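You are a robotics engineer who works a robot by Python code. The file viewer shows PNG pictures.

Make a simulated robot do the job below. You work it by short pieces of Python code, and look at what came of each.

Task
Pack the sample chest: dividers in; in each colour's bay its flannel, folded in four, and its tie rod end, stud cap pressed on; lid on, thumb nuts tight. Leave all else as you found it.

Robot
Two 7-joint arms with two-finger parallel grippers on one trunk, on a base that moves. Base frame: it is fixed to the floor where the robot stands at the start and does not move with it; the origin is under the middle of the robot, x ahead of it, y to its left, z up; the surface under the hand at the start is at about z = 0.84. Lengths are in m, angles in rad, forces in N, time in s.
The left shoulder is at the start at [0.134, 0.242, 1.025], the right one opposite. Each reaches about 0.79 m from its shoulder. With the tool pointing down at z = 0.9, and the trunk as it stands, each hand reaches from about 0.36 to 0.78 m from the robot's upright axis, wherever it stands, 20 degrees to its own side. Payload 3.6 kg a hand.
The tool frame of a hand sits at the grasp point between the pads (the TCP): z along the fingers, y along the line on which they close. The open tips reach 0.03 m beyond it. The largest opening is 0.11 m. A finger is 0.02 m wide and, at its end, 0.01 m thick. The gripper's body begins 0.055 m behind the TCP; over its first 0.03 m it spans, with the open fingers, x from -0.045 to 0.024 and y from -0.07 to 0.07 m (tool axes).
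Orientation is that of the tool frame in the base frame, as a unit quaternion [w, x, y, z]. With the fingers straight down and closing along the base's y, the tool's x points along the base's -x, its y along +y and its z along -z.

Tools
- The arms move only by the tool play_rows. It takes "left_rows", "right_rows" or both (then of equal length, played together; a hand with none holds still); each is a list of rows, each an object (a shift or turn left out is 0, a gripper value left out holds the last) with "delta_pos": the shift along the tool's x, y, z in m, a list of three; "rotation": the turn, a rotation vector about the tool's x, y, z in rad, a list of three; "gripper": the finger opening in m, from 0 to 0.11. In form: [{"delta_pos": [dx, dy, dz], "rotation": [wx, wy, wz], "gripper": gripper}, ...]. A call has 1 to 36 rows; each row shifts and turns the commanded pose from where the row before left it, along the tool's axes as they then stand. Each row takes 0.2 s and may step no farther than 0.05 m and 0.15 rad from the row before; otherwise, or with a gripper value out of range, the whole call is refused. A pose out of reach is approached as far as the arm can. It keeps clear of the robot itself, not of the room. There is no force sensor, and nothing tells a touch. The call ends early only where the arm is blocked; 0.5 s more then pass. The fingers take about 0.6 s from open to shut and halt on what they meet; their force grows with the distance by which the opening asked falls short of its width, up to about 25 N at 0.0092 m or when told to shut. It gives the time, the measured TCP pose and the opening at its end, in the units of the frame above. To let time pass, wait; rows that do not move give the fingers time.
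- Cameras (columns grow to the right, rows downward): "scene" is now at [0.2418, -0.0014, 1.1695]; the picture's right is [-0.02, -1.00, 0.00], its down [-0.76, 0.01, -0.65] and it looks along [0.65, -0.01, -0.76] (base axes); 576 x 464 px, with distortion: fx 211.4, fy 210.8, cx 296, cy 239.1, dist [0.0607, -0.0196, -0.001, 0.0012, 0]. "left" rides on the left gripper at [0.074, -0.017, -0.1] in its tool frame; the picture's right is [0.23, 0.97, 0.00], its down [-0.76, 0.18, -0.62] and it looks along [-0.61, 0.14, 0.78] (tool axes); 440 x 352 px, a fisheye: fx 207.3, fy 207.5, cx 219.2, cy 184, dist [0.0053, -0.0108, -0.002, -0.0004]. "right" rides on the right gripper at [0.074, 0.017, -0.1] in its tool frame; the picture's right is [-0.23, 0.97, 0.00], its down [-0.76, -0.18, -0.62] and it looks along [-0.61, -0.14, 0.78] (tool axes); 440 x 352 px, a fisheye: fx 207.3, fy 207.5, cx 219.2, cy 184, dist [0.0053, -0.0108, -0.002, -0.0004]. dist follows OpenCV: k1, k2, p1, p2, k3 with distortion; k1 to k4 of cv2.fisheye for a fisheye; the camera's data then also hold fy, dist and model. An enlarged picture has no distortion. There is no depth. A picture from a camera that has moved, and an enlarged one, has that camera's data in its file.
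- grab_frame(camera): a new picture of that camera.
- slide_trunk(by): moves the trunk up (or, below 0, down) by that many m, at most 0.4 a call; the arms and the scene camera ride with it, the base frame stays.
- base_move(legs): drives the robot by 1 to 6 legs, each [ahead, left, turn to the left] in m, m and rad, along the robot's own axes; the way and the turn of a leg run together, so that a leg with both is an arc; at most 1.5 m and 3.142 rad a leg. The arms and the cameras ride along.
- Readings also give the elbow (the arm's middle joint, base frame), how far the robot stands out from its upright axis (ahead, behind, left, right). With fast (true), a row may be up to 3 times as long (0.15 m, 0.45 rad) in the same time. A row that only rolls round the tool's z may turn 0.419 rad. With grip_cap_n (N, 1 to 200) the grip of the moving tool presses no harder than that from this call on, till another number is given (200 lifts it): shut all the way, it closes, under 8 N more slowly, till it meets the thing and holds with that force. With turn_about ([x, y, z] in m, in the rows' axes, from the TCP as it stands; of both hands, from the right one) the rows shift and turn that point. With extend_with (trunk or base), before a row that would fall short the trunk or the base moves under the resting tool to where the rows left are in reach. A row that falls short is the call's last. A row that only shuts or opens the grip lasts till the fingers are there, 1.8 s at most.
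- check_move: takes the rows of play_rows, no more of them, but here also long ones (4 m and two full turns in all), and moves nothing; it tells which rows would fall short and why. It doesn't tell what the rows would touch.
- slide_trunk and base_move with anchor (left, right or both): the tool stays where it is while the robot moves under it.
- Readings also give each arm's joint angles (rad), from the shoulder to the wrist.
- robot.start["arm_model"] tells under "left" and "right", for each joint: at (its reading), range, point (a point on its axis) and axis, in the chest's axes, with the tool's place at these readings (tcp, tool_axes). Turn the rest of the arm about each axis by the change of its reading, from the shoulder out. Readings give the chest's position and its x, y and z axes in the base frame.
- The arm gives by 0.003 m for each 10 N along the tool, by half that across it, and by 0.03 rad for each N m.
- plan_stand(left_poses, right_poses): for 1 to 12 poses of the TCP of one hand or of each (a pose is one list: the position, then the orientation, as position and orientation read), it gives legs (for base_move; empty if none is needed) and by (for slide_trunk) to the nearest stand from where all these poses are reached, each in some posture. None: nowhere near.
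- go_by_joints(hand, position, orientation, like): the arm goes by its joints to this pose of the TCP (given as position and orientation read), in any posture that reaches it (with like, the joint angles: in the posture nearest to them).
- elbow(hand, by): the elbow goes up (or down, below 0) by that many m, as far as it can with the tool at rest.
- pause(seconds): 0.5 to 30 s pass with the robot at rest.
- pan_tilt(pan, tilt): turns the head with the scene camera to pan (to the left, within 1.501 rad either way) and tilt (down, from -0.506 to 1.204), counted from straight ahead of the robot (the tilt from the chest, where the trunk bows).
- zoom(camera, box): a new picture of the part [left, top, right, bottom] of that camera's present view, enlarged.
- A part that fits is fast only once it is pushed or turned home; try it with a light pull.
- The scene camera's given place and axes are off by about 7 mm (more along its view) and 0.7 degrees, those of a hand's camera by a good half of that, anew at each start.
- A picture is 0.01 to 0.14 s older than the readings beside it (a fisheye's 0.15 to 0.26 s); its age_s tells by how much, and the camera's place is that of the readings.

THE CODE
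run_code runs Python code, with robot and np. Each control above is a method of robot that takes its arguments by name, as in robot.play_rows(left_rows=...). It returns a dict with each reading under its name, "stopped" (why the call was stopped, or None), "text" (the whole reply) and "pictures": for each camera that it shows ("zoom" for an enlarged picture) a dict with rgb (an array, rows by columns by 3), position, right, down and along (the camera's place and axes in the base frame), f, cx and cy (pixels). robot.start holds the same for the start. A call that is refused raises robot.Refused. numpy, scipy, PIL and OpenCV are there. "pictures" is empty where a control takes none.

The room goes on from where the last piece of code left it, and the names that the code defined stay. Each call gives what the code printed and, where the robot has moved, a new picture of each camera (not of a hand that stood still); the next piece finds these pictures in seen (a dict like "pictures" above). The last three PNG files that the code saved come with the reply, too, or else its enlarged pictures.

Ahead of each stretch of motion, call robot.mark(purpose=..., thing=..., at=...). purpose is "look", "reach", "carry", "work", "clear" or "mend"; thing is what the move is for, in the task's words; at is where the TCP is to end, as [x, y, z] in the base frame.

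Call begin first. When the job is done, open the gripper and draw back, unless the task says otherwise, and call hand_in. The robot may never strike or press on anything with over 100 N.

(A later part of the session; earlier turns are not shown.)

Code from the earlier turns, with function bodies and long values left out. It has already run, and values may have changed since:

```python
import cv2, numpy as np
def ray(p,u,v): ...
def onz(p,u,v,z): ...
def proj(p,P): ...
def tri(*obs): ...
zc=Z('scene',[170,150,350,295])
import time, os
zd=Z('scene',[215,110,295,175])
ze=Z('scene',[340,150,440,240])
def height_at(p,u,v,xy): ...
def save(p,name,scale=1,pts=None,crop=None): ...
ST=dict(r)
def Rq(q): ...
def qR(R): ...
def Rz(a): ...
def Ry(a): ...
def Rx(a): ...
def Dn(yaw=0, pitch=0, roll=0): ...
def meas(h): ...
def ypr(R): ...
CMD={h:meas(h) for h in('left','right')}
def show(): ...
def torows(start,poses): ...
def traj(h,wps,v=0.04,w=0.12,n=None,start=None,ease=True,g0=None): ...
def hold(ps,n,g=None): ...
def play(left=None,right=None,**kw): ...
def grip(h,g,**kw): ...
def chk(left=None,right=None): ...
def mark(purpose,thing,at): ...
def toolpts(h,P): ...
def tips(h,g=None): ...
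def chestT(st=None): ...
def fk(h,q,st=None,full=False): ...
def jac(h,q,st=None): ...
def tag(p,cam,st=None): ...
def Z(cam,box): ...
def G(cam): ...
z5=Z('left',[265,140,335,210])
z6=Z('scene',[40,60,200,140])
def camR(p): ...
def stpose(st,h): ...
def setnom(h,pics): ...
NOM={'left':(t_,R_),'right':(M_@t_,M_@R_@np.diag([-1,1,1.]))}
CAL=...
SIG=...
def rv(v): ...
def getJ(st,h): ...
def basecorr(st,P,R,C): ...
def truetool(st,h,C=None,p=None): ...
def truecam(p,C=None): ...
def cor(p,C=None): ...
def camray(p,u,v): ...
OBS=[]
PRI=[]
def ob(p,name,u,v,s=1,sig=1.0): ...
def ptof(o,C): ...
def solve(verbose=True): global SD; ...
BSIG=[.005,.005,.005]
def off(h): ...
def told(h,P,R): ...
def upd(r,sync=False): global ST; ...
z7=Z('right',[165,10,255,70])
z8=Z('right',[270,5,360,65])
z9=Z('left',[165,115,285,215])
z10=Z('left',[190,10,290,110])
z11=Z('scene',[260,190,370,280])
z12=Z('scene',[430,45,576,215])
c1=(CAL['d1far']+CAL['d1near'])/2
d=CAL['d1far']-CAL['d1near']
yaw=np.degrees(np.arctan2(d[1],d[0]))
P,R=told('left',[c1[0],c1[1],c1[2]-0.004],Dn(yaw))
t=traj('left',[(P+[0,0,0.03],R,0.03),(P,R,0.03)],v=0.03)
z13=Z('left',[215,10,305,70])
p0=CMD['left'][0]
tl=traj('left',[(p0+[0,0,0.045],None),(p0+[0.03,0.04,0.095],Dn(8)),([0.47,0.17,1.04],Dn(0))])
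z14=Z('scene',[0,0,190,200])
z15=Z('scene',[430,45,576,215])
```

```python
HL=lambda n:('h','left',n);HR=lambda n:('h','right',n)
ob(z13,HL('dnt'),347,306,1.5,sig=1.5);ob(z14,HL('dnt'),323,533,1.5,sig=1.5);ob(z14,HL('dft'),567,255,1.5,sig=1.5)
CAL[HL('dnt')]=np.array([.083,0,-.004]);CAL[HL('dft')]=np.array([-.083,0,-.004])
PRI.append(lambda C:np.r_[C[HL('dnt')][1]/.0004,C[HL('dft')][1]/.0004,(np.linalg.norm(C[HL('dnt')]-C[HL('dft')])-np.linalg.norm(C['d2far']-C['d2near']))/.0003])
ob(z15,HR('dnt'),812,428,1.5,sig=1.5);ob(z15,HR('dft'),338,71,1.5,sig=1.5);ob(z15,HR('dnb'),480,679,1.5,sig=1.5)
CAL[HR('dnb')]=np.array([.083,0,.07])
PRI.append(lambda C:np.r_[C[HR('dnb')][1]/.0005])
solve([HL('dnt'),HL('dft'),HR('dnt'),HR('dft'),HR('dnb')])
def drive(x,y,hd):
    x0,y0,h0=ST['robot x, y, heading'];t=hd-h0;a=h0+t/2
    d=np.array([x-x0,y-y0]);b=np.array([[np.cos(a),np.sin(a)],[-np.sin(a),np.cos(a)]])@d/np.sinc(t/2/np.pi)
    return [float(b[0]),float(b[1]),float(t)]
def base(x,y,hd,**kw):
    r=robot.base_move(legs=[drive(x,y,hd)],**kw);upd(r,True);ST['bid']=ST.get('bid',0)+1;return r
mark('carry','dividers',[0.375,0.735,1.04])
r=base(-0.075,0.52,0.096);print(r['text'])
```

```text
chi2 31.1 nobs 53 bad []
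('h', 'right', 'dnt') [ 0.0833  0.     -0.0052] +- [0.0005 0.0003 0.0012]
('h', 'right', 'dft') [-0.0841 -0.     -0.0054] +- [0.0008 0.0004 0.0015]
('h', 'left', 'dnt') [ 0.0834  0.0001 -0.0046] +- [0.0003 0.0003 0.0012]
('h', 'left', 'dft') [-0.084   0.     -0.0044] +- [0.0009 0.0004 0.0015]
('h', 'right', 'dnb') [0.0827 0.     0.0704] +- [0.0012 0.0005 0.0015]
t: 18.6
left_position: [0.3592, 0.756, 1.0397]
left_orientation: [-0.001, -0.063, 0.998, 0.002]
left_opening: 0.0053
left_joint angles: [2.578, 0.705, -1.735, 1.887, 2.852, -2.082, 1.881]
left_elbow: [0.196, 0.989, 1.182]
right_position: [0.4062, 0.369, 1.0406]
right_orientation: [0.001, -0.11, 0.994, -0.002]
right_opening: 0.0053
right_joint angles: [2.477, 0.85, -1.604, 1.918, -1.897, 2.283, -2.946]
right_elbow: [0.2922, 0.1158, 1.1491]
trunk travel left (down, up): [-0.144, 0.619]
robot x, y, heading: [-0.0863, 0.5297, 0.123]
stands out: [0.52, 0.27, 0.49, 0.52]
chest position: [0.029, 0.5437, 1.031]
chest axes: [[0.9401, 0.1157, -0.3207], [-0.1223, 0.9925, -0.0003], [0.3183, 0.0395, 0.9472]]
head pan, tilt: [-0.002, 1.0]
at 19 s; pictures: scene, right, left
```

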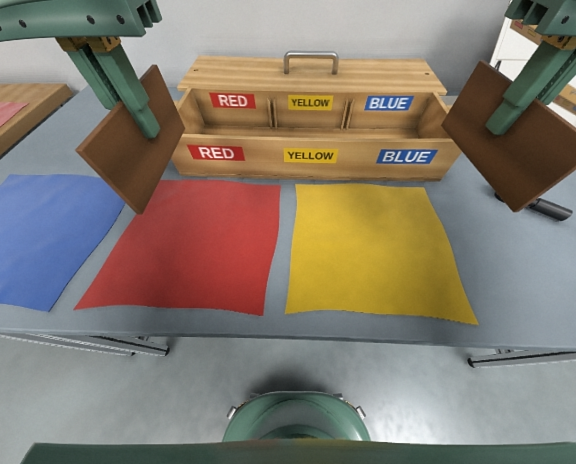

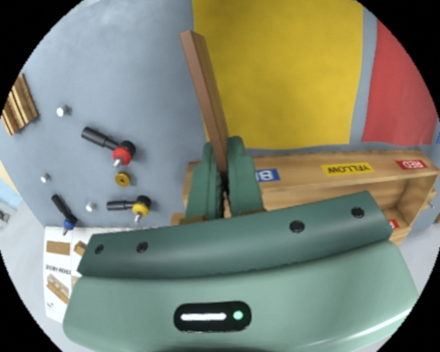

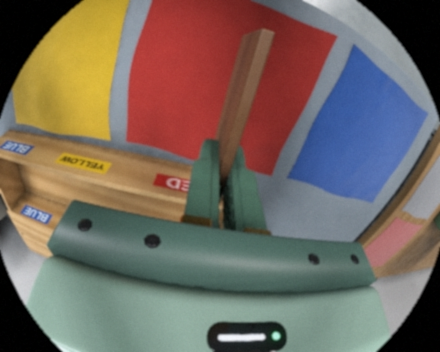

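```python
s4=G('scene');l4=G('left');r4=G('right')
y1=Z('scene',[255,85,365,170]);y2=Z('scene',[165,75,285,185]);y3=Z('scene',[355,75,475,185])
save(y1,'a.png',2);save(y2,'b.png',2);save(y3,'c.png',2)
```

```text
at 19 s; pictures: a.png, b.png, c.png
```

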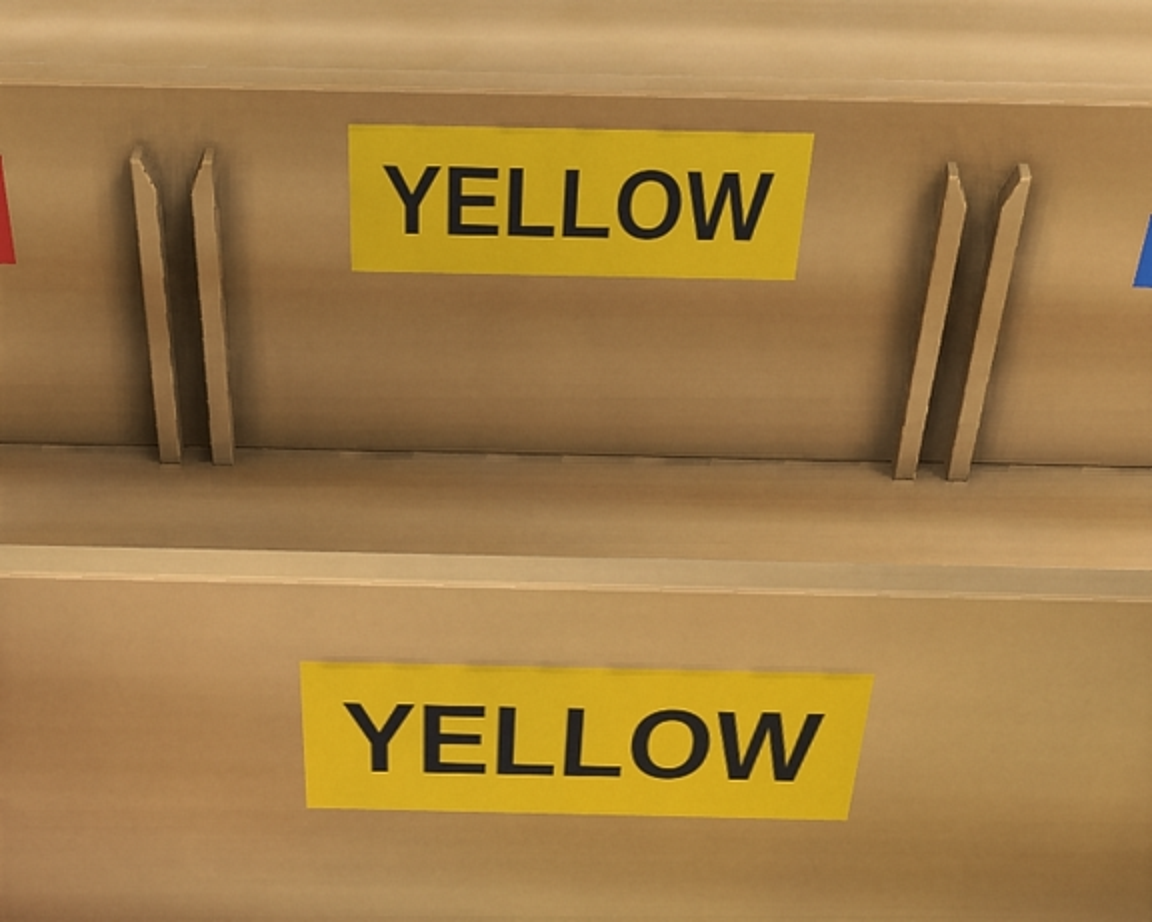

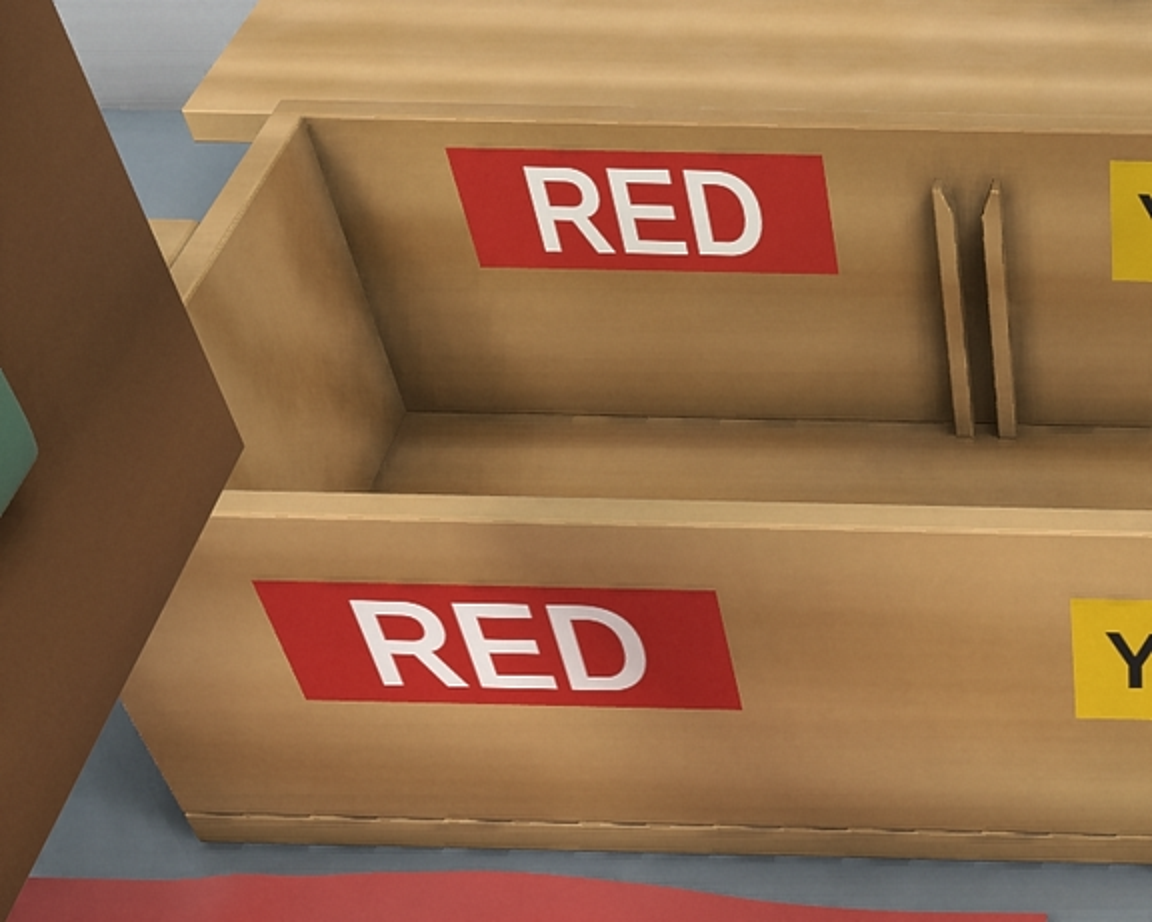

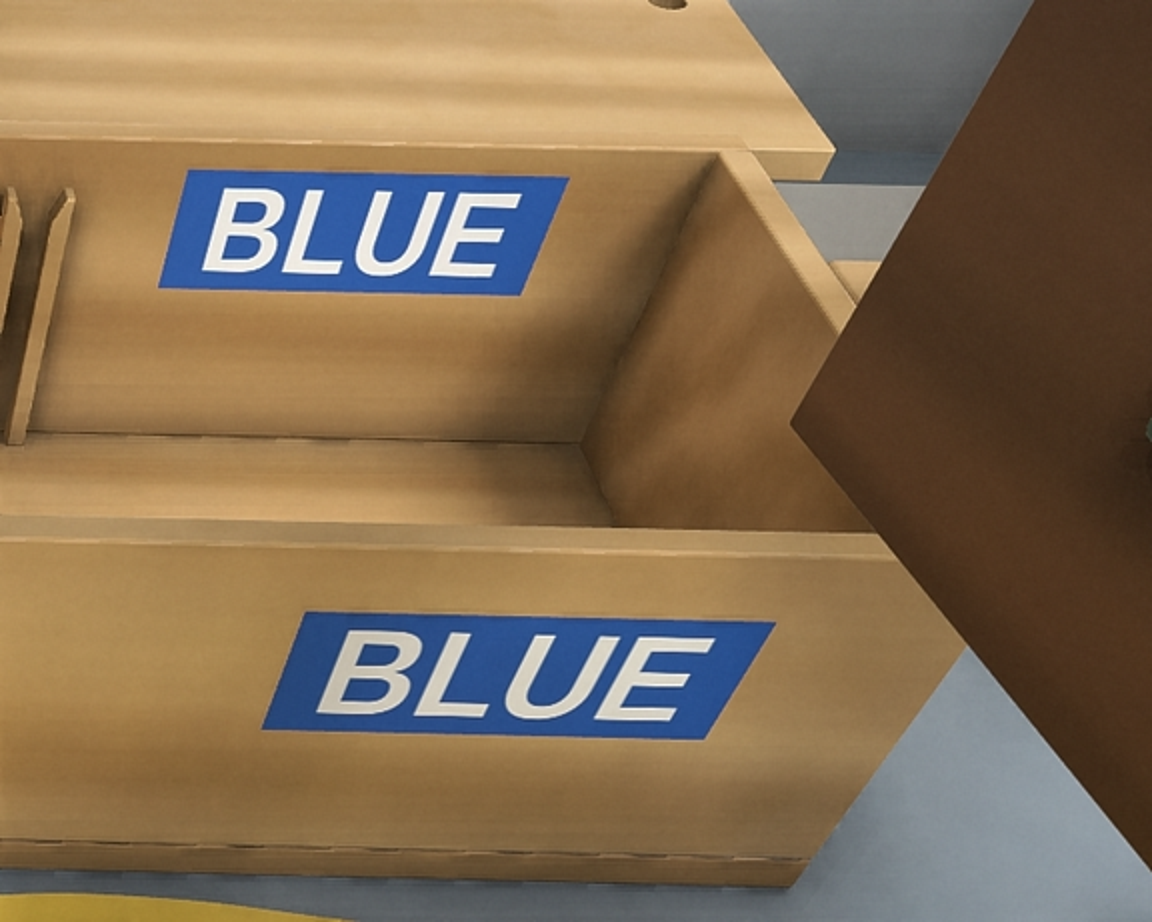

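```python
y4=Z('right',[235,140,375,215]);y5=Z('left',[50,130,195,215]);y6=Z('right',[340,135,440,245])
save(y4,'a.png',2);save(y5,'b.png',2);save(y6,'c.png',2)
```

```text
at 19 s; pictures: a.png, b.png, c.png
```

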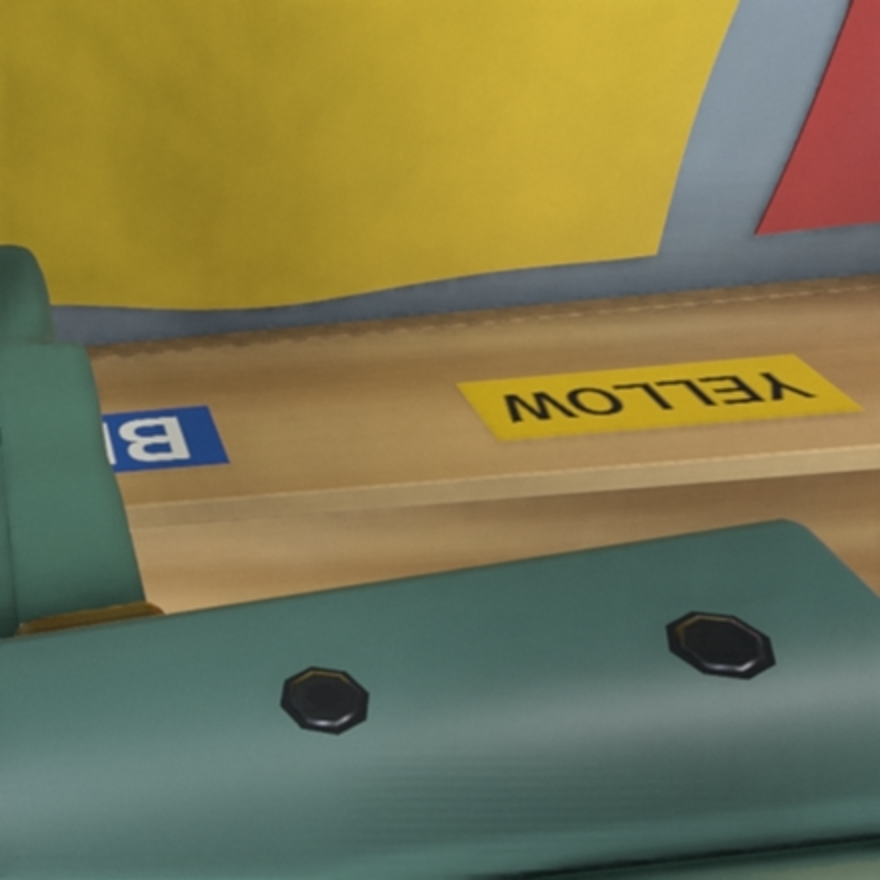

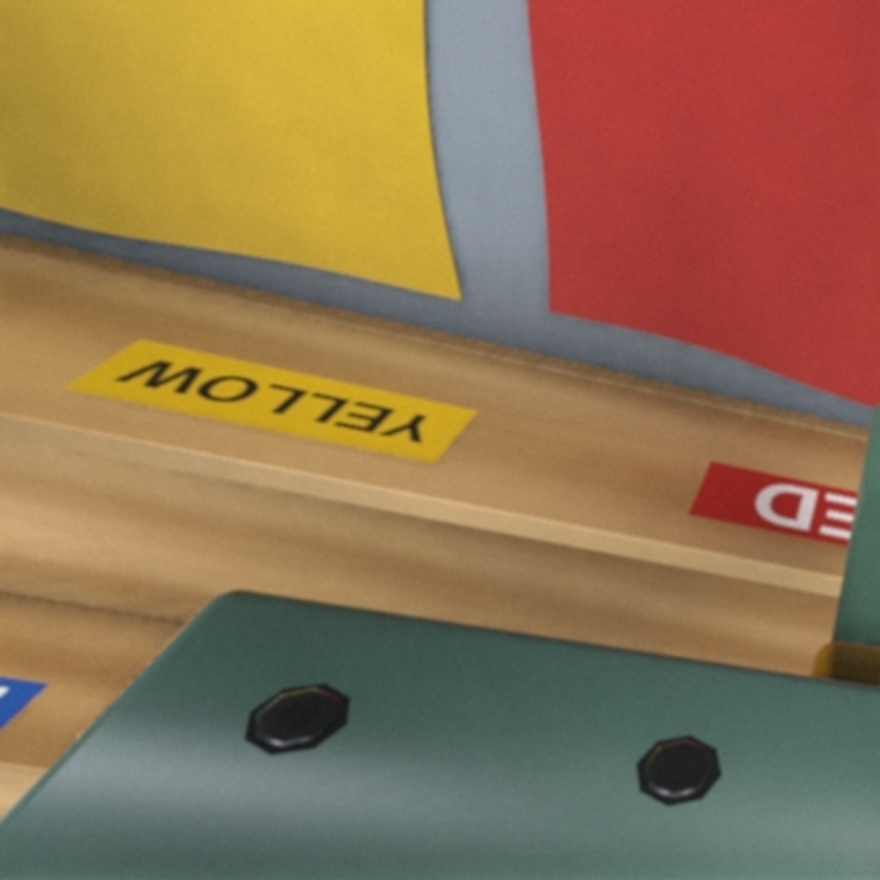

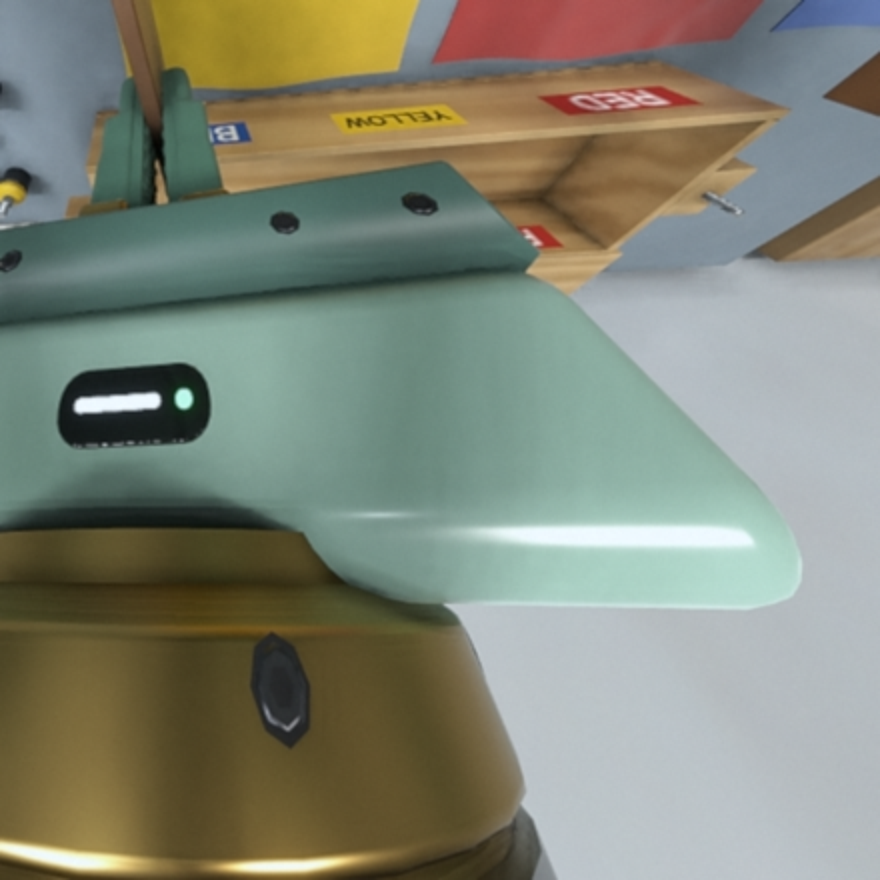

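```python
# chest model
CAL['cpose']=np.array([0.595,0.585,0.096,0.838]);
DN=['L','W','H','t','fl','pitch','lw','zot','zob','zit','zib','slot','rd','rz','sb','sz','bz']
D0v=dict(L=.272,W=.093,H=.088,t=.008,fl=.008,pitch=.177,lw=.05,zot=.07,zob=.04,zit=.078,zib=.046,slot=.088,rd=.005,rz=.075,sb=.29,sz=.115,bz=.085)
CAL['cdim']=np.array([D0v[k] for k in DN])
class Dd:
    def __init__(s,C): s.__dict__.update(zip(DN,C['cdim']))
def cw(loc,C=None,key='cpose'):
    C=C or CAL;x,y,a,z=C[key];c,s=np.cos(a),np.sin(a)
    return np.array([x+c*loc[0]-s*loc[1],y+s*loc[0]+c*loc[1],z+loc[2]])
def cl(P,C=None,key='cpose'):
    C=C or CAL;x,y,a,z=C[key];c,s=np.cos(a),np.sin(a);d=np.array(P)-[x,y,z]
    return np.array([c*d[0]+s*d[1],-s*d[0]+c*d[1],d[2]])
CH={}
for cn,k in(('R',1),('Y',0),('B',-1)):
    for vn in 'TB':
        for hn,sg in(('L',1),('R',-1)):
            CH['o'+cn+vn+hn]=lambda d,k=k,vn=vn,sg=sg:(-d.W-.0003,k*d.pitch+sg*d.lw,d.zot if vn=='T' else d.zob)
            CH['i'+cn+vn+hn]=lambda d,k=k,vn=vn,sg=sg:(d.W-d.t-.0003,k*d.pitch+sg*d.lw,d.zit if vn=='T' else d.zib)
for an,sa in(('n',-1),('f',1)):
    for bn,sb in(('l',1),('r',-1)):
        CH['ot'+an+bn]=lambda d,sa=sa,sb=sb:(sa*d.W,sb*d.L,d.H)
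        CH['ob'+an+bn]=lambda d,sa=sa,sb=sb:(sa*d.W,sb*d.L,0)
        CH['it'+an+bn]=lambda d,sa=sa,sb=sb:(sa*(d.W-d.t),sb*(d.L-d.t),d.H)
        CH['ib'+an+bn]=lambda d,sa=sa,sb=sb:(sa*(d.W-d.t),sb*(d.L-d.t),d.fl)
        CH['sb'+an+bn]=lambda d,sa=sa,sb=sb:(sa*(d.W-d.t-d.rd),sb*d.slot,d.fl)
        CH['st'+an+bn]=lambda d,sa=sa,sb=sb:(sa*(d.W-d.t-d.rd/2),sb*d.slot,d.rz)
for bn,sb in(('l',1),('r',-1)):
    CH['studT'+bn]=lambda d,sb=sb:(0,sb*d.sb,d.sz)
    CH['studB'+bn]=lambda d,sb=sb:(0,sb*d.sb,d.bz)
LN={'no':('otnl','otnr'),'ni':('itnl','itnr'),'fi':('itfl','itfr'),'fo':('otfl','otfr')}
CKEY='cpose'
def ptof(o,C,P0=None,ray_=None):
    n=o['n'];st=o['p']['st']
    if isinstance(n,tuple):
        if n[0]=='c': return cw(CH[n[1]](Dd(C)),C,o['ck'])
        if n[0]=='l':
            d=Dd(C);A=cw(CH[LN[n[1]][0]](d),C,o['ck']);B=cw(CH[LN[n[1]][1]](d),C,o['ck']);e=(B-A)/np.linalg.norm(B-A)
            w=A-P0;b=e@ray_;return A+e*((b*(ray_@w)-e@w)/(1-b*b))
        P,R=truetool(st,n[1],C,o['p'])
        if n[0]=='f': f=C['fin'];return P+R@np.array([n[2]*(.01+f[0]),n[3]*(st[n[1]+'_opening']/2+f[1]),.03+f[2]])
        return P+R@C[n]
    return C[n]
def ob(p,name,u,v,s=1,sig=1.0):
    u=(u+.5)/s-.5;v=(v+.5)/s-.5
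    d=camray(p,u,v);e1=np.cross(d,[0,1,0]);e1/=np.linalg.norm(e1);e2=np.cross(d,e1)
    OBS.append(dict(p=p,n=name,u=u,v=v,d=d,ck=CKEY,E=np.array([e1,e2]),sig=np.hypot(sig/p['f'],0.0006)))
for o in OBS: o['d']=camray(o['p'],o['u'],o['v'])
def oc(p,s,sig=1.0,**kw):
    for k,v in kw.items():
        if k.startswith('L_'):
            for uv in v: ob(p,('l',k[2:]),*uv,s,sig)
        else: ob(p,('c',k),*v,s,sig)
FREE=['cpose','cdim']
def solve(verbose=True):
    names=list(FREE)
    for o in OBS:
        n=o['n']
        if isinstance(n,tuple) and n[0] in'fcl': continue
        if n not in names: names.append(n)
    for n in names:
        if n not in CAL:
            os_=[o for o in OBS if o['n']==n]
            if isinstance(n,tuple): CAL[n]=np.array([0,0,.03])
            else: CAL[n]=onz(cor(os_[0]['p']),os_[0]['u'],os_[0]['v'],0.88)
    for o in OBS:
        st=o['p']['st'];hs=set([o['p']['cam']]+([o['n'][1]] if isinstance(o['n'],tuple) and o['n'][0] in'fh' else []))-{'scene'}
        for h in hs:
            k='e%s%.1f'%(h,st['t'])
            if k not in CAL: CAL[k]=np.zeros(6);SIG[k]=[.0004]*3+[.001]*3
        b=st.get('bid',0)
        if b and 'b%d'%b not in CAL: CAL['b%d'%b]=np.zeros(3);SIG['b%d'%b]=BSIG
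    keys=list(SIG)+names;sz=[len(CAL[k]) for k in keys];ix=np.r_[0,np.cumsum(sz)]
    def un(x): return {**CAL,**{k:x[ix[i]:ix[i+1]] for i,k in enumerate(keys)}}
    x0=np.concatenate([CAL[k] for k in keys])
    def res(x):
        C=un(x);out=[];cc={}
        for o in OBS:
            if id(o['p']) not in cc: cc[id(o['p'])]=truecam(o['p'],C)
            P,R=cc[id(o['p'])];d=R.T@(ptof(o,C,P,R@o['d'])-P);out.append(o['E']@d/np.linalg.norm(d)/o['sig'])
        for k in SIG: out.append(C[k]/np.array(SIG[k]))
        for f in PRI: out.append(np.atleast_1d(f(C)))
        out.append((x-x0)/0.1)
        return np.concatenate(out)
    x=x0.copy();n2=2*len(OBS)
    for it in range(8):
        f=res(x);J=np.stack([(res(x+1e-6*e)-f)/1e-6 for e in np.eye(len(x))],1)
        rr=np.linalg.norm(f[:n2].reshape(-1,2),axis=1);w=np.ones(len(f))
        if it>=2: w[:n2]=np.repeat(np.sqrt(np.minimum(1,2.5/np.maximum(rr,1e-9))),2)
        Jw=J*w[:,None];dx=-np.linalg.solve(Jw.T@Jw,Jw.T@(f*w));x=x+dx
        if it>=2 and np.abs(dx).max()<3e-5: break
    f=res(x);CAL.update(un(x));sd=np.sqrt(np.diag(np.linalg.inv(Jw.T@Jw)))
    rr=np.linalg.norm(f[:n2].reshape(-1,2),axis=1)
    print('chi2',round(f@f,1),'nobs',len(OBS),'bad',[(int(i),OBS[i]['n'],float(round(rr[i],1))) for i in np.where(rr>2.5)[0]])
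    global SD
    SD={k:sd[ix[i]:ix[i+1]] for i,k in enumerate(keys)}
    if verbose:
        for k in keys:
            if isinstance(k,str) and k[0]=='e' and k[1:5] in('left','righ'): continue
            if verbose is True or k in verbose:
                if k=='cdim': print({n:(round(float(a),4),round(float(b),4)) for n,a,b in zip(DN,CAL[k],SD[k])})
                else: print(k,CAL[k],'+-',SD[k])
OBS[:]=[o for o in OBS if o['n'] not in('cnr','cfr','studR')]
oc(y1,2,oYTL=(300,661),oYTR=(874,675),oYBL=(307,808),oYBR=(848,821),iYTL=(348,124),iYTR=(814,133),iYBL=(352,270),iYBR=(795,280),sbfl=(196.5,463.5),sbfr=(929.5,480.5),stfl=(172.5,150),stfr=(988,163.5),L_no=[(2,577),(1150,602)],L_ni=[(2,545),(1150,570)],L_fi=[(2,85),(1150,106)])
oc(y2,2,oRTL=(252,580),oRTR=(716,591),oRBL=(306,700),oRBR=(743,710),iRTL=(446,148),iRTR=(822,155),iRBL=(481,267),iRBR=(838,274),itfl=(302,117),otfl=(279,100),ibfl=(406,411),obnl=(203,842))
oc(y3,2,oBTL=(305,611),oBTR=(776,623),oBBL=(262,729),oBBR=(706,740),iBTL=(188,169),iBTR=(570,178),iBBL=(159,288),iBBR=(521,296),itfr=(719,152),ibfr=(581,443),obnr=(790,887))
oc(y4,2,oYBR=(456,383),oYBL=(796,354),oYTL=(864,410),oYTR=(499,442),oBBL=(208,405),oBTL=(230,463))
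oc(y5,2,oYBR=(136,339),oYTR=(67,388),oYBL=(477,410),oYTL=(438,463),oRBR=(711,462),oRTR=(690,514),iBBL=(47,684))
oc(y6,2,oRBR=(540,97),oRBL=(660,86),oRTL=(700,104),oRTR=(566,115),otnl=(790,109),studTl=(741,211),studBl=(706,197))
oc(z5,2,otnr=(430,178),oBBR=(638,52),oBTR=(736,161))
oc(z6,2,otfr=(693,470),studTr=(594,551),studBr=(655,650),iBTL=(159,533),iBTR=(537,517),iBBL=(247,639),otnr=(446,872))
oc(ze,1,otnr=(117,273),studTr=(301,163),studBr=(285,211),obnr=(80,434),iBTL=(101,60),iBBL=(93,110))
oc(zd,1,otnl=(96,190),obnl=(132,371),studTl=(238,92),studBl=(243,141),oRTL=(146,248),oRBR=(271,377),iRTL=(449,153))
t0=time.time();solve();print(time.time()-t0)
```

```text
chi2 126.0 nobs 131 bad [(117, ('c', 'otnr'), 7.9)]
scene [-0.0049  0.0019  0.0093  0.0071  0.004  -0.0038] +- [0.0006 0.0007 0.0008 0.001  0.0012 0.0013]
left [-0.001  -0.0006  0.0044  0.0001  0.0005 -0.0034] +- [0.0004 0.0005 0.0005 0.003  0.0023 0.0014]
right [-0.0042  0.002  -0.0003 -0.0022 -0.0012  0.0008] +- [0.0004 0.0006 0.0008 0.0032 0.0027 0.0027]
qleft [-0.0017  0.0041 -0.0025  0.0012  0.0029  0.0007 -0.0015] +- [0.0027 0.0024 0.0023 0.0024 0.003  0.0028 0.0028]
qright [ 0.0026  0.0029  0.0023 -0.0008  0.0007 -0.0007  0.0002] +- [0.003  0.0027 0.003  0.0025 0.0027 0.003  0.003 ]
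fin [-0.0003  0.0009 -0.0001] +- [0.0001 0.0001 0.0005]
b1 [ 0.0008 -0.0005  0.0016] +- [0.0009 0.0017 0.0014]
cpose [0.5954 0.5873 0.095  0.8398] +- [0.0014 0.0017 0.002  0.0013]
{'L': (0.2701, 0.0008), 'W': (0.0935, 0.0004), 'H': (0.0874, 0.0005), 't': (0.0085, 0.0004), 'fl': (0.0099, 0.0008), 'pitch': (0.1763, 0.0005), 'lw': (0.05, 0.0002), 'zot': (0.0725, 0.0005), 'zob': (0.0428, 0.0005), 'zit': (0.0809, 0.0006), 'zib': (0.0511, 0.0006), 'slot': (0.0878, 0.0004), 'rd': (0.0078, 0.0015), 'rz': (0.0772, 0.0008), 'sb': (0.2882, 0.0009), 'sz': (0.1112, 0.0007), 'bz': (0.0882, 0.0007)}
d2far [ 0.4473 -0.0765  0.9228] +- [0.0009 0.0007 0.0011]
d2near [ 0.2831 -0.108   0.9227] +- [0.0006 0.0007 0.001 ]
d1near [ 0.2697 -0.0396  0.9226] +- [0.0006 0.0006 0.001 ]
d1far [ 0.4339 -0.0079  0.9227] +- [0.0009 0.0008 0.001 ]
nut1 [0.5543 0.1772 0.8557] +- [0.0017 0.0011 0.0019]
rstud [0.4943 0.2005 0.9013] +- [0.0017 0.0013 0.0019]
nut2 [0.7866 0.2937 0.8552] +- [0.0088 0.004  0.0049]
('h', 'right', 'dnt') [ 0.0832 -0.     -0.0045] +- [0.0004 0.0003 0.0011]
('h', 'right', 'dft') [-0.084  0.    -0.005] +- [0.0008 0.0004 0.0012]
('h', 'left', 'dnt') [ 0.0834  0.0003 -0.0043] +- [0.0003 0.0003 0.0011]
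('h', 'left', 'dft') [-0.0838  0.0001 -0.0047] +- [0.0008 0.0004 0.0015]
('h', 'right', 'dnb') [0.0824 0.     0.071 ] +- [0.0011 0.0005 0.0015]
2.579902410507202
at 19 s; pictures: none, as the robot has not moved
```

```python
del OBS[117]
d=Dd(CAL);cy=np.degrees(CAL['cpose'][2])
P,R=told('left',cw([0,d.slot,d.H+0.0712+0.008]),Dn(cy));print(P,ypr(R))
rr=chk(left=[(P,R),(P-[0,0,0.087],R)])
mark('carry','divider',P)
r=play(left=traj('left',[(P+[-0.03,0.01,0.015],R),(P,R)]));show()
y7=Z('left',[200,10,300,130]);y8=Z('scene',[215,50,325,170])
save(y7,'a.png',2);save(y8,'b.png',2)
```

```text
[0.5874 0.6736 1.0077] [5.2487 0.365  0.1486]
every row is in reach
left [0.5869 0.6731 1.0062] ypr [5.2 0.3 0.1] open 0.0053 cmd-meas [0.0005 0.0005 0.0015] q [2.215, -0.213, -1.672, 0.195, 2.649, -2.323, 1.244]
right [0.4072 0.3686 1.0398] ypr [12.6 -0.  -0.2] open 0.0053 cmd-meas [-0.001   0.0004  0.0008] q [2.48, 0.85, -1.604, 1.916, -1.897, 2.285, -2.948]
t 20.7 base [-0.0862, 0.5294, 0.123] trunk [-0.144, 0.619] stopped None
at 21 s; pictures: scene, left, a.png, b.png
```

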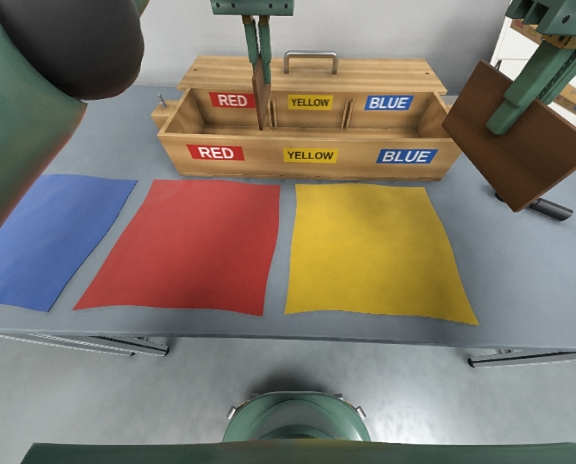

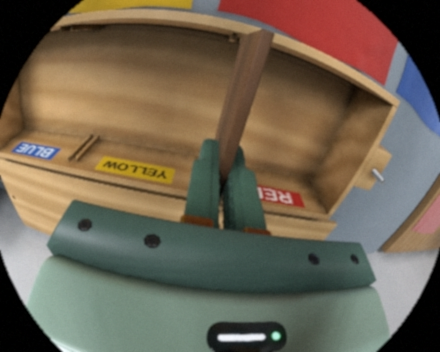

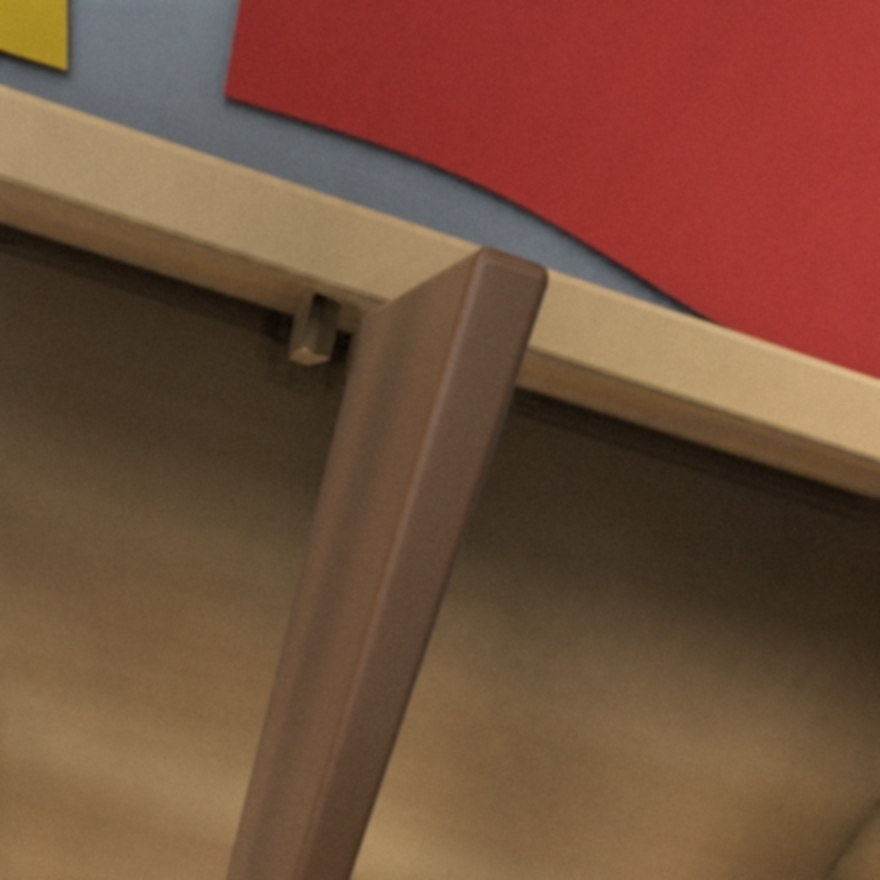

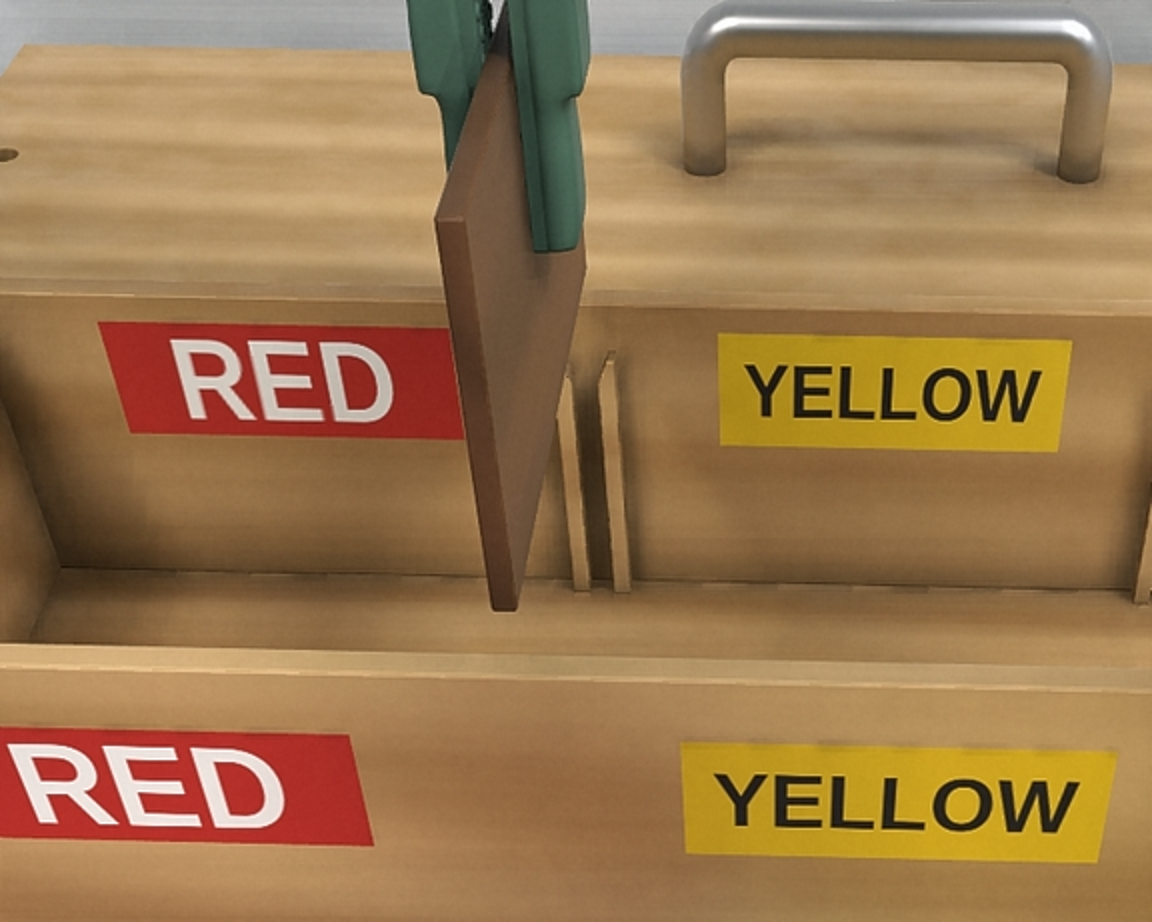

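```python
y9=Z('left',[85,135,185,200]);y10=Z('left',[245,150,335,230]);y11=Z('right',[330,150,420,225])
def cpts(*ns): return np.array([cw(CH[n](Dd(CAL))) for n in ns])
al=cpts(*CH)
save(y9,'a.png',2,proj(cor(y9),al));save(y10,'b.png',2,proj(cor(y10),al));save(y11,'c.png',2,proj(cor(y11),al))
```

```text
at 21 s; pictures: a.png, b.png, c.png
```

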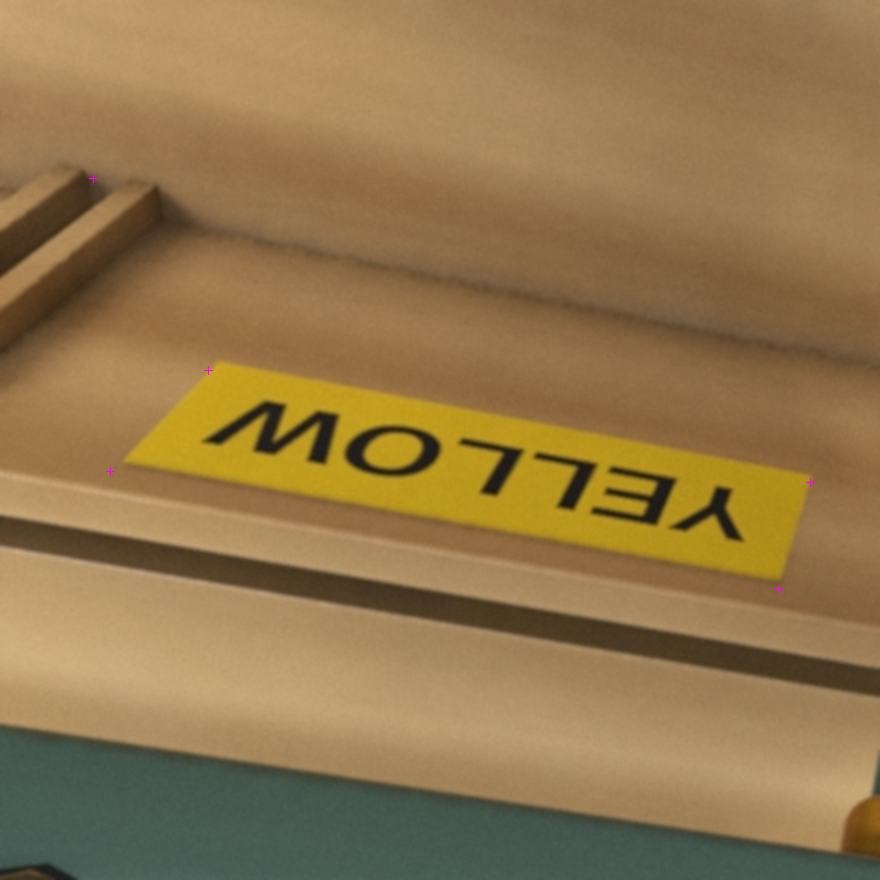

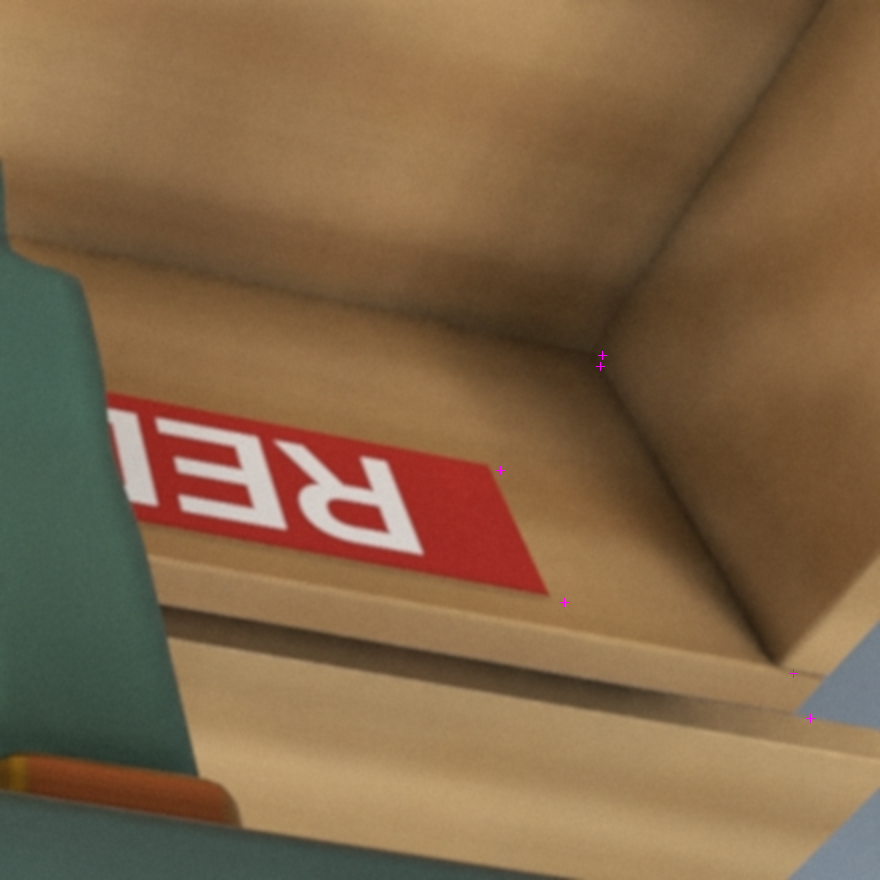

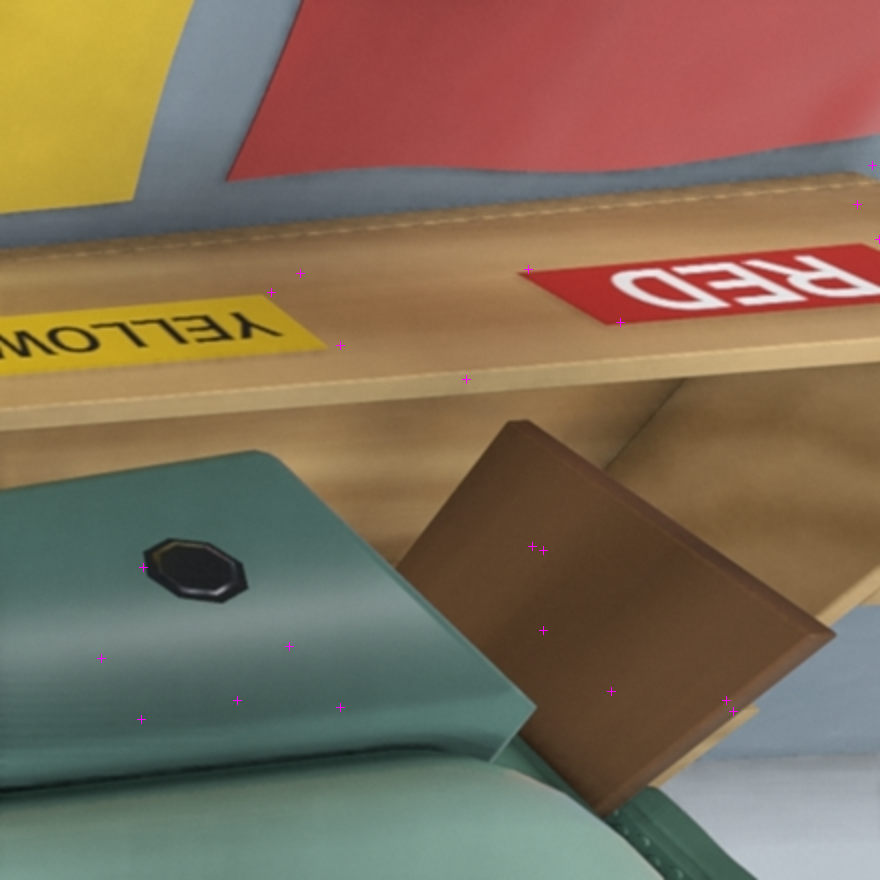

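```python
def truecam(p,C=None):
    C=C or CAL;c=p['cam']
    if c=='scene':
        P,R=basecorr(p['st'],np.array(p['position']),camR(p),C)
        k='escene%.1f'%p['st']['t']
        if k in C: P=P+C[k][:3];R=rv(C[k][3:])@R
    else:
        Pt,Rt=truetool(p['st'],c,C,p);P=Pt+Rt@NOM[c][0];R=Rt@NOM[c][1]
    return P+R@C[c][:3],R@rv(C[c][3:])
_solve=solve
def solve(verbose=True):
    for o in OBS:
        st=o['p']['st']
        for h in set([o['p']['cam']]+([o['n'][1]] if isinstance(o['n'],tuple) and o['n'][0] in'fh' else [])):
            k='e%s%.1f'%(h,st['t'])
            if k not in CAL: CAL[k]=np.zeros(6)
            SIG[k]=[.0003]*3+[.001]*3 if h=='scene' else [.0007]*3+[.002]*3
    _solve(verbose)
oc(y7,2,L_no=[(2,86),(470,245),(878,379)],L_ni=[(2,179),(290,270),(540,351),(878,461)])
ob(y7,HL('dnt'),516,257,2,1.5)
ob(y8,HL('dnt'),451,219,2);ob(y8,HL('dnb'),505,611,2)
oc(y8,2,oYTL=(680,742),oYTR=(1117,752),oYBL=(686,853),oYBR=(1098,863),iYTL=(718,333),iYBR=(1058,452),iRTL=(98,321),iRBL=(130,432),oRTR=(348,735),oRBR=(375,846),sbfl=(602,591))
oc(y9,2,iYBR=(219,361),iYTR=(123,461),iYBL=(812,476),iYTL=(780,581),L_fo=[(2,516),(878,667)],L_fi=[(2,472),(878,626)])
oc(y10,2,iRBL=(489,465),iRTL=(550,596),itfl=(780,665),otfl=(797,711))
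oc(y11,2,oYBL=(265,295),oYTL=(329,350),oRBR=(516,273),oRTR=(607,324),oRBL=(862,244))
ob(y11,HL('dnb'),517,420,2,1.5);ob(y11,HL('dnt'),826,635,2,1.5)
CAL[HL('dnb')]=np.array([.083,0,.071])
def rect(C,H):
    a=C[H('dnb')]-C[H('dnt')];b=C[H('dft')]-C[H('dnt')];return a@b/np.linalg.norm(b)
PRI.append(lambda C:np.r_[C[HL('dnb')][1]/.0005,rect(C,HL)/.0002,rect(C,HR)/.0002,(np.linalg.norm(C[HL('dnb')]-C[HL('dnt')])-np.linalg.norm(C[HR('dnb')]-C[HR('dnt')]))/.0002])
solve(['cpose','cdim','left','scene','qleft',HL('dnt'),HL('dnb'),HL('dft')])
def divcorners(h,p):
    H=HL if h=='left' else HR
    P,R=truetool(p['st'],h,p=p);a,b,c=CAL[H('dnt')],CAL[H('dft')],CAL[H('dnb')]
    return np.array([cl(P+R@x) for x in(a,b,c,b+c-a)])
print(divcorners('left',y7))
```

```text
chi2 72.4 nobs 170 bad []
scene [-0.0053  0.0012  0.0089  0.0061  0.0048 -0.0023] +- [0.0008 0.0008 0.0009 0.0014 0.0015 0.0016]
left [-0.0011 -0.0005  0.0043  0.0008  0.0011 -0.0036] +- [0.0004 0.0005 0.0005 0.003  0.0023 0.0014]
qleft [ 0.0022  0.0028 -0.0038  0.001   0.0037  0.0014 -0.0007] +- [0.0021 0.0024 0.002  0.0025 0.0026 0.0025 0.0027]
cpose [0.5965 0.5878 0.0934 0.8397] +- [0.0011 0.0015 0.0024 0.0013]
{'L': (0.2704, 0.0006), 'W': (0.0937, 0.0003), 'H': (0.0874, 0.0005), 't': (0.0085, 0.0002), 'fl': (0.0095, 0.0008), 'pitch': (0.1764, 0.0004), 'lw': (0.05, 0.0001), 'zot': (0.0726, 0.0005), 'zob': (0.0429, 0.0005), 'zit': (0.0807, 0.0005), 'zib': (0.0509, 0.0005), 'slot': (0.088, 0.0004), 'rd': (0.0077, 0.0014), 'rz': (0.077, 0.0008), 'sb': (0.2888, 0.0007), 'sz': (0.1115, 0.0007), 'bz': (0.0884, 0.0006)}
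('h', 'left', 'dnt') [ 0.0833  0.0002 -0.0043] +- [0.0003 0.0002 0.0009]
('h', 'left', 'dft') [-0.0837  0.     -0.0044] +- [0.0008 0.0004 0.0015]
('h', 'left', 'dnb') [0.0832 0.0001 0.0709] +- [0.0007 0.0004 0.001 ]
[[-0.0837  0.0884  0.1718]
 [ 0.0833  0.0882  0.1732]
 [-0.0831  0.0882  0.0967]
 [ 0.0839  0.0879  0.098 ]]
at 21 s; pictures: none, as the robot has not moved
```

```python
def divpose(h,sb,zb,p):
    """told tool pose that puts the divider centred in slot sb with its bottom at local zb"""
    H=HL if h=='left' else HR
    a,b,c=CAL[H('dnt')],CAL[H('dft')],CAL[H('dnb')]
    ex=(b-a)/np.linalg.norm(b-a);ez=a-c;ez-=ex*(ex@ez);ez/=np.linalg.norm(ez);Ro=np.stack([ex,np.cross(ez,ex),ez],1)
    bc=c+(b-a)/2
    Rt=Rz(np.degrees(CAL[CKEY][2]))@Ro.T;Pt=cw([0,sb*Dd(CAL).slot,zb],key=CKEY)-Rt@bc
    return rel(h,p,Pt,Rt)
def rel(h,p,Pt,Rt):
    """command that moves the true tool from where it was in picture p (=now) to Pt,Rt"""
    P,R=truetool(p['st'],h,p=p);pc,Rc=CMD[h]
    return pc+(Pt-P),Rt@R.T@Rc
P1,R1=divpose('left',1,0.092,y7);print(P1,ypr(R1),CMD['left'][0],ypr(CMD['left'][1]))
mark('carry','divider',P1-[0,0,0.0825])
r=play(left=[(P1,R1,None),(P1-[0,0,.005],R1,None),(P1-[0,0,.011],R1,None),(P1-[0,0,.018],R1,None),(P1-[0,0,.024],R1,None)]);show()
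y12=Z('left',[200,10,300,130]);y13=Z('scene',[230,70,320,165])
save(y12,'a.png',2);save(y13,'b.png',1.5)
```

```text
[0.5876 0.6733 1.0023] [ 5.3447 -0.1038  0.3436] [0.5874 0.6736 1.0077] [5.2487 0.365  0.1486]
left [0.5872 0.6721 0.979 ] ypr [5.2 0.1 0.3] open 0.0053 cmd-meas [ 0.0004  0.0012 -0.0007] q [2.145, -0.091, -1.518, 0.457, 2.47, -2.267, 1.349]
right [0.4059 0.3682 1.0407] ypr [12.6  0.1 -0.2] open 0.0053 cmd-meas [ 0.0003  0.0008 -0.0001] q [2.478, 0.85, -1.602, 1.916, -1.899, 2.286, -2.948]
t 22.1 base [-0.0862, 0.5294, 0.123] trunk [-0.144, 0.62] stopped None
at 22 s; pictures: scene, left, a.png, b.png
```

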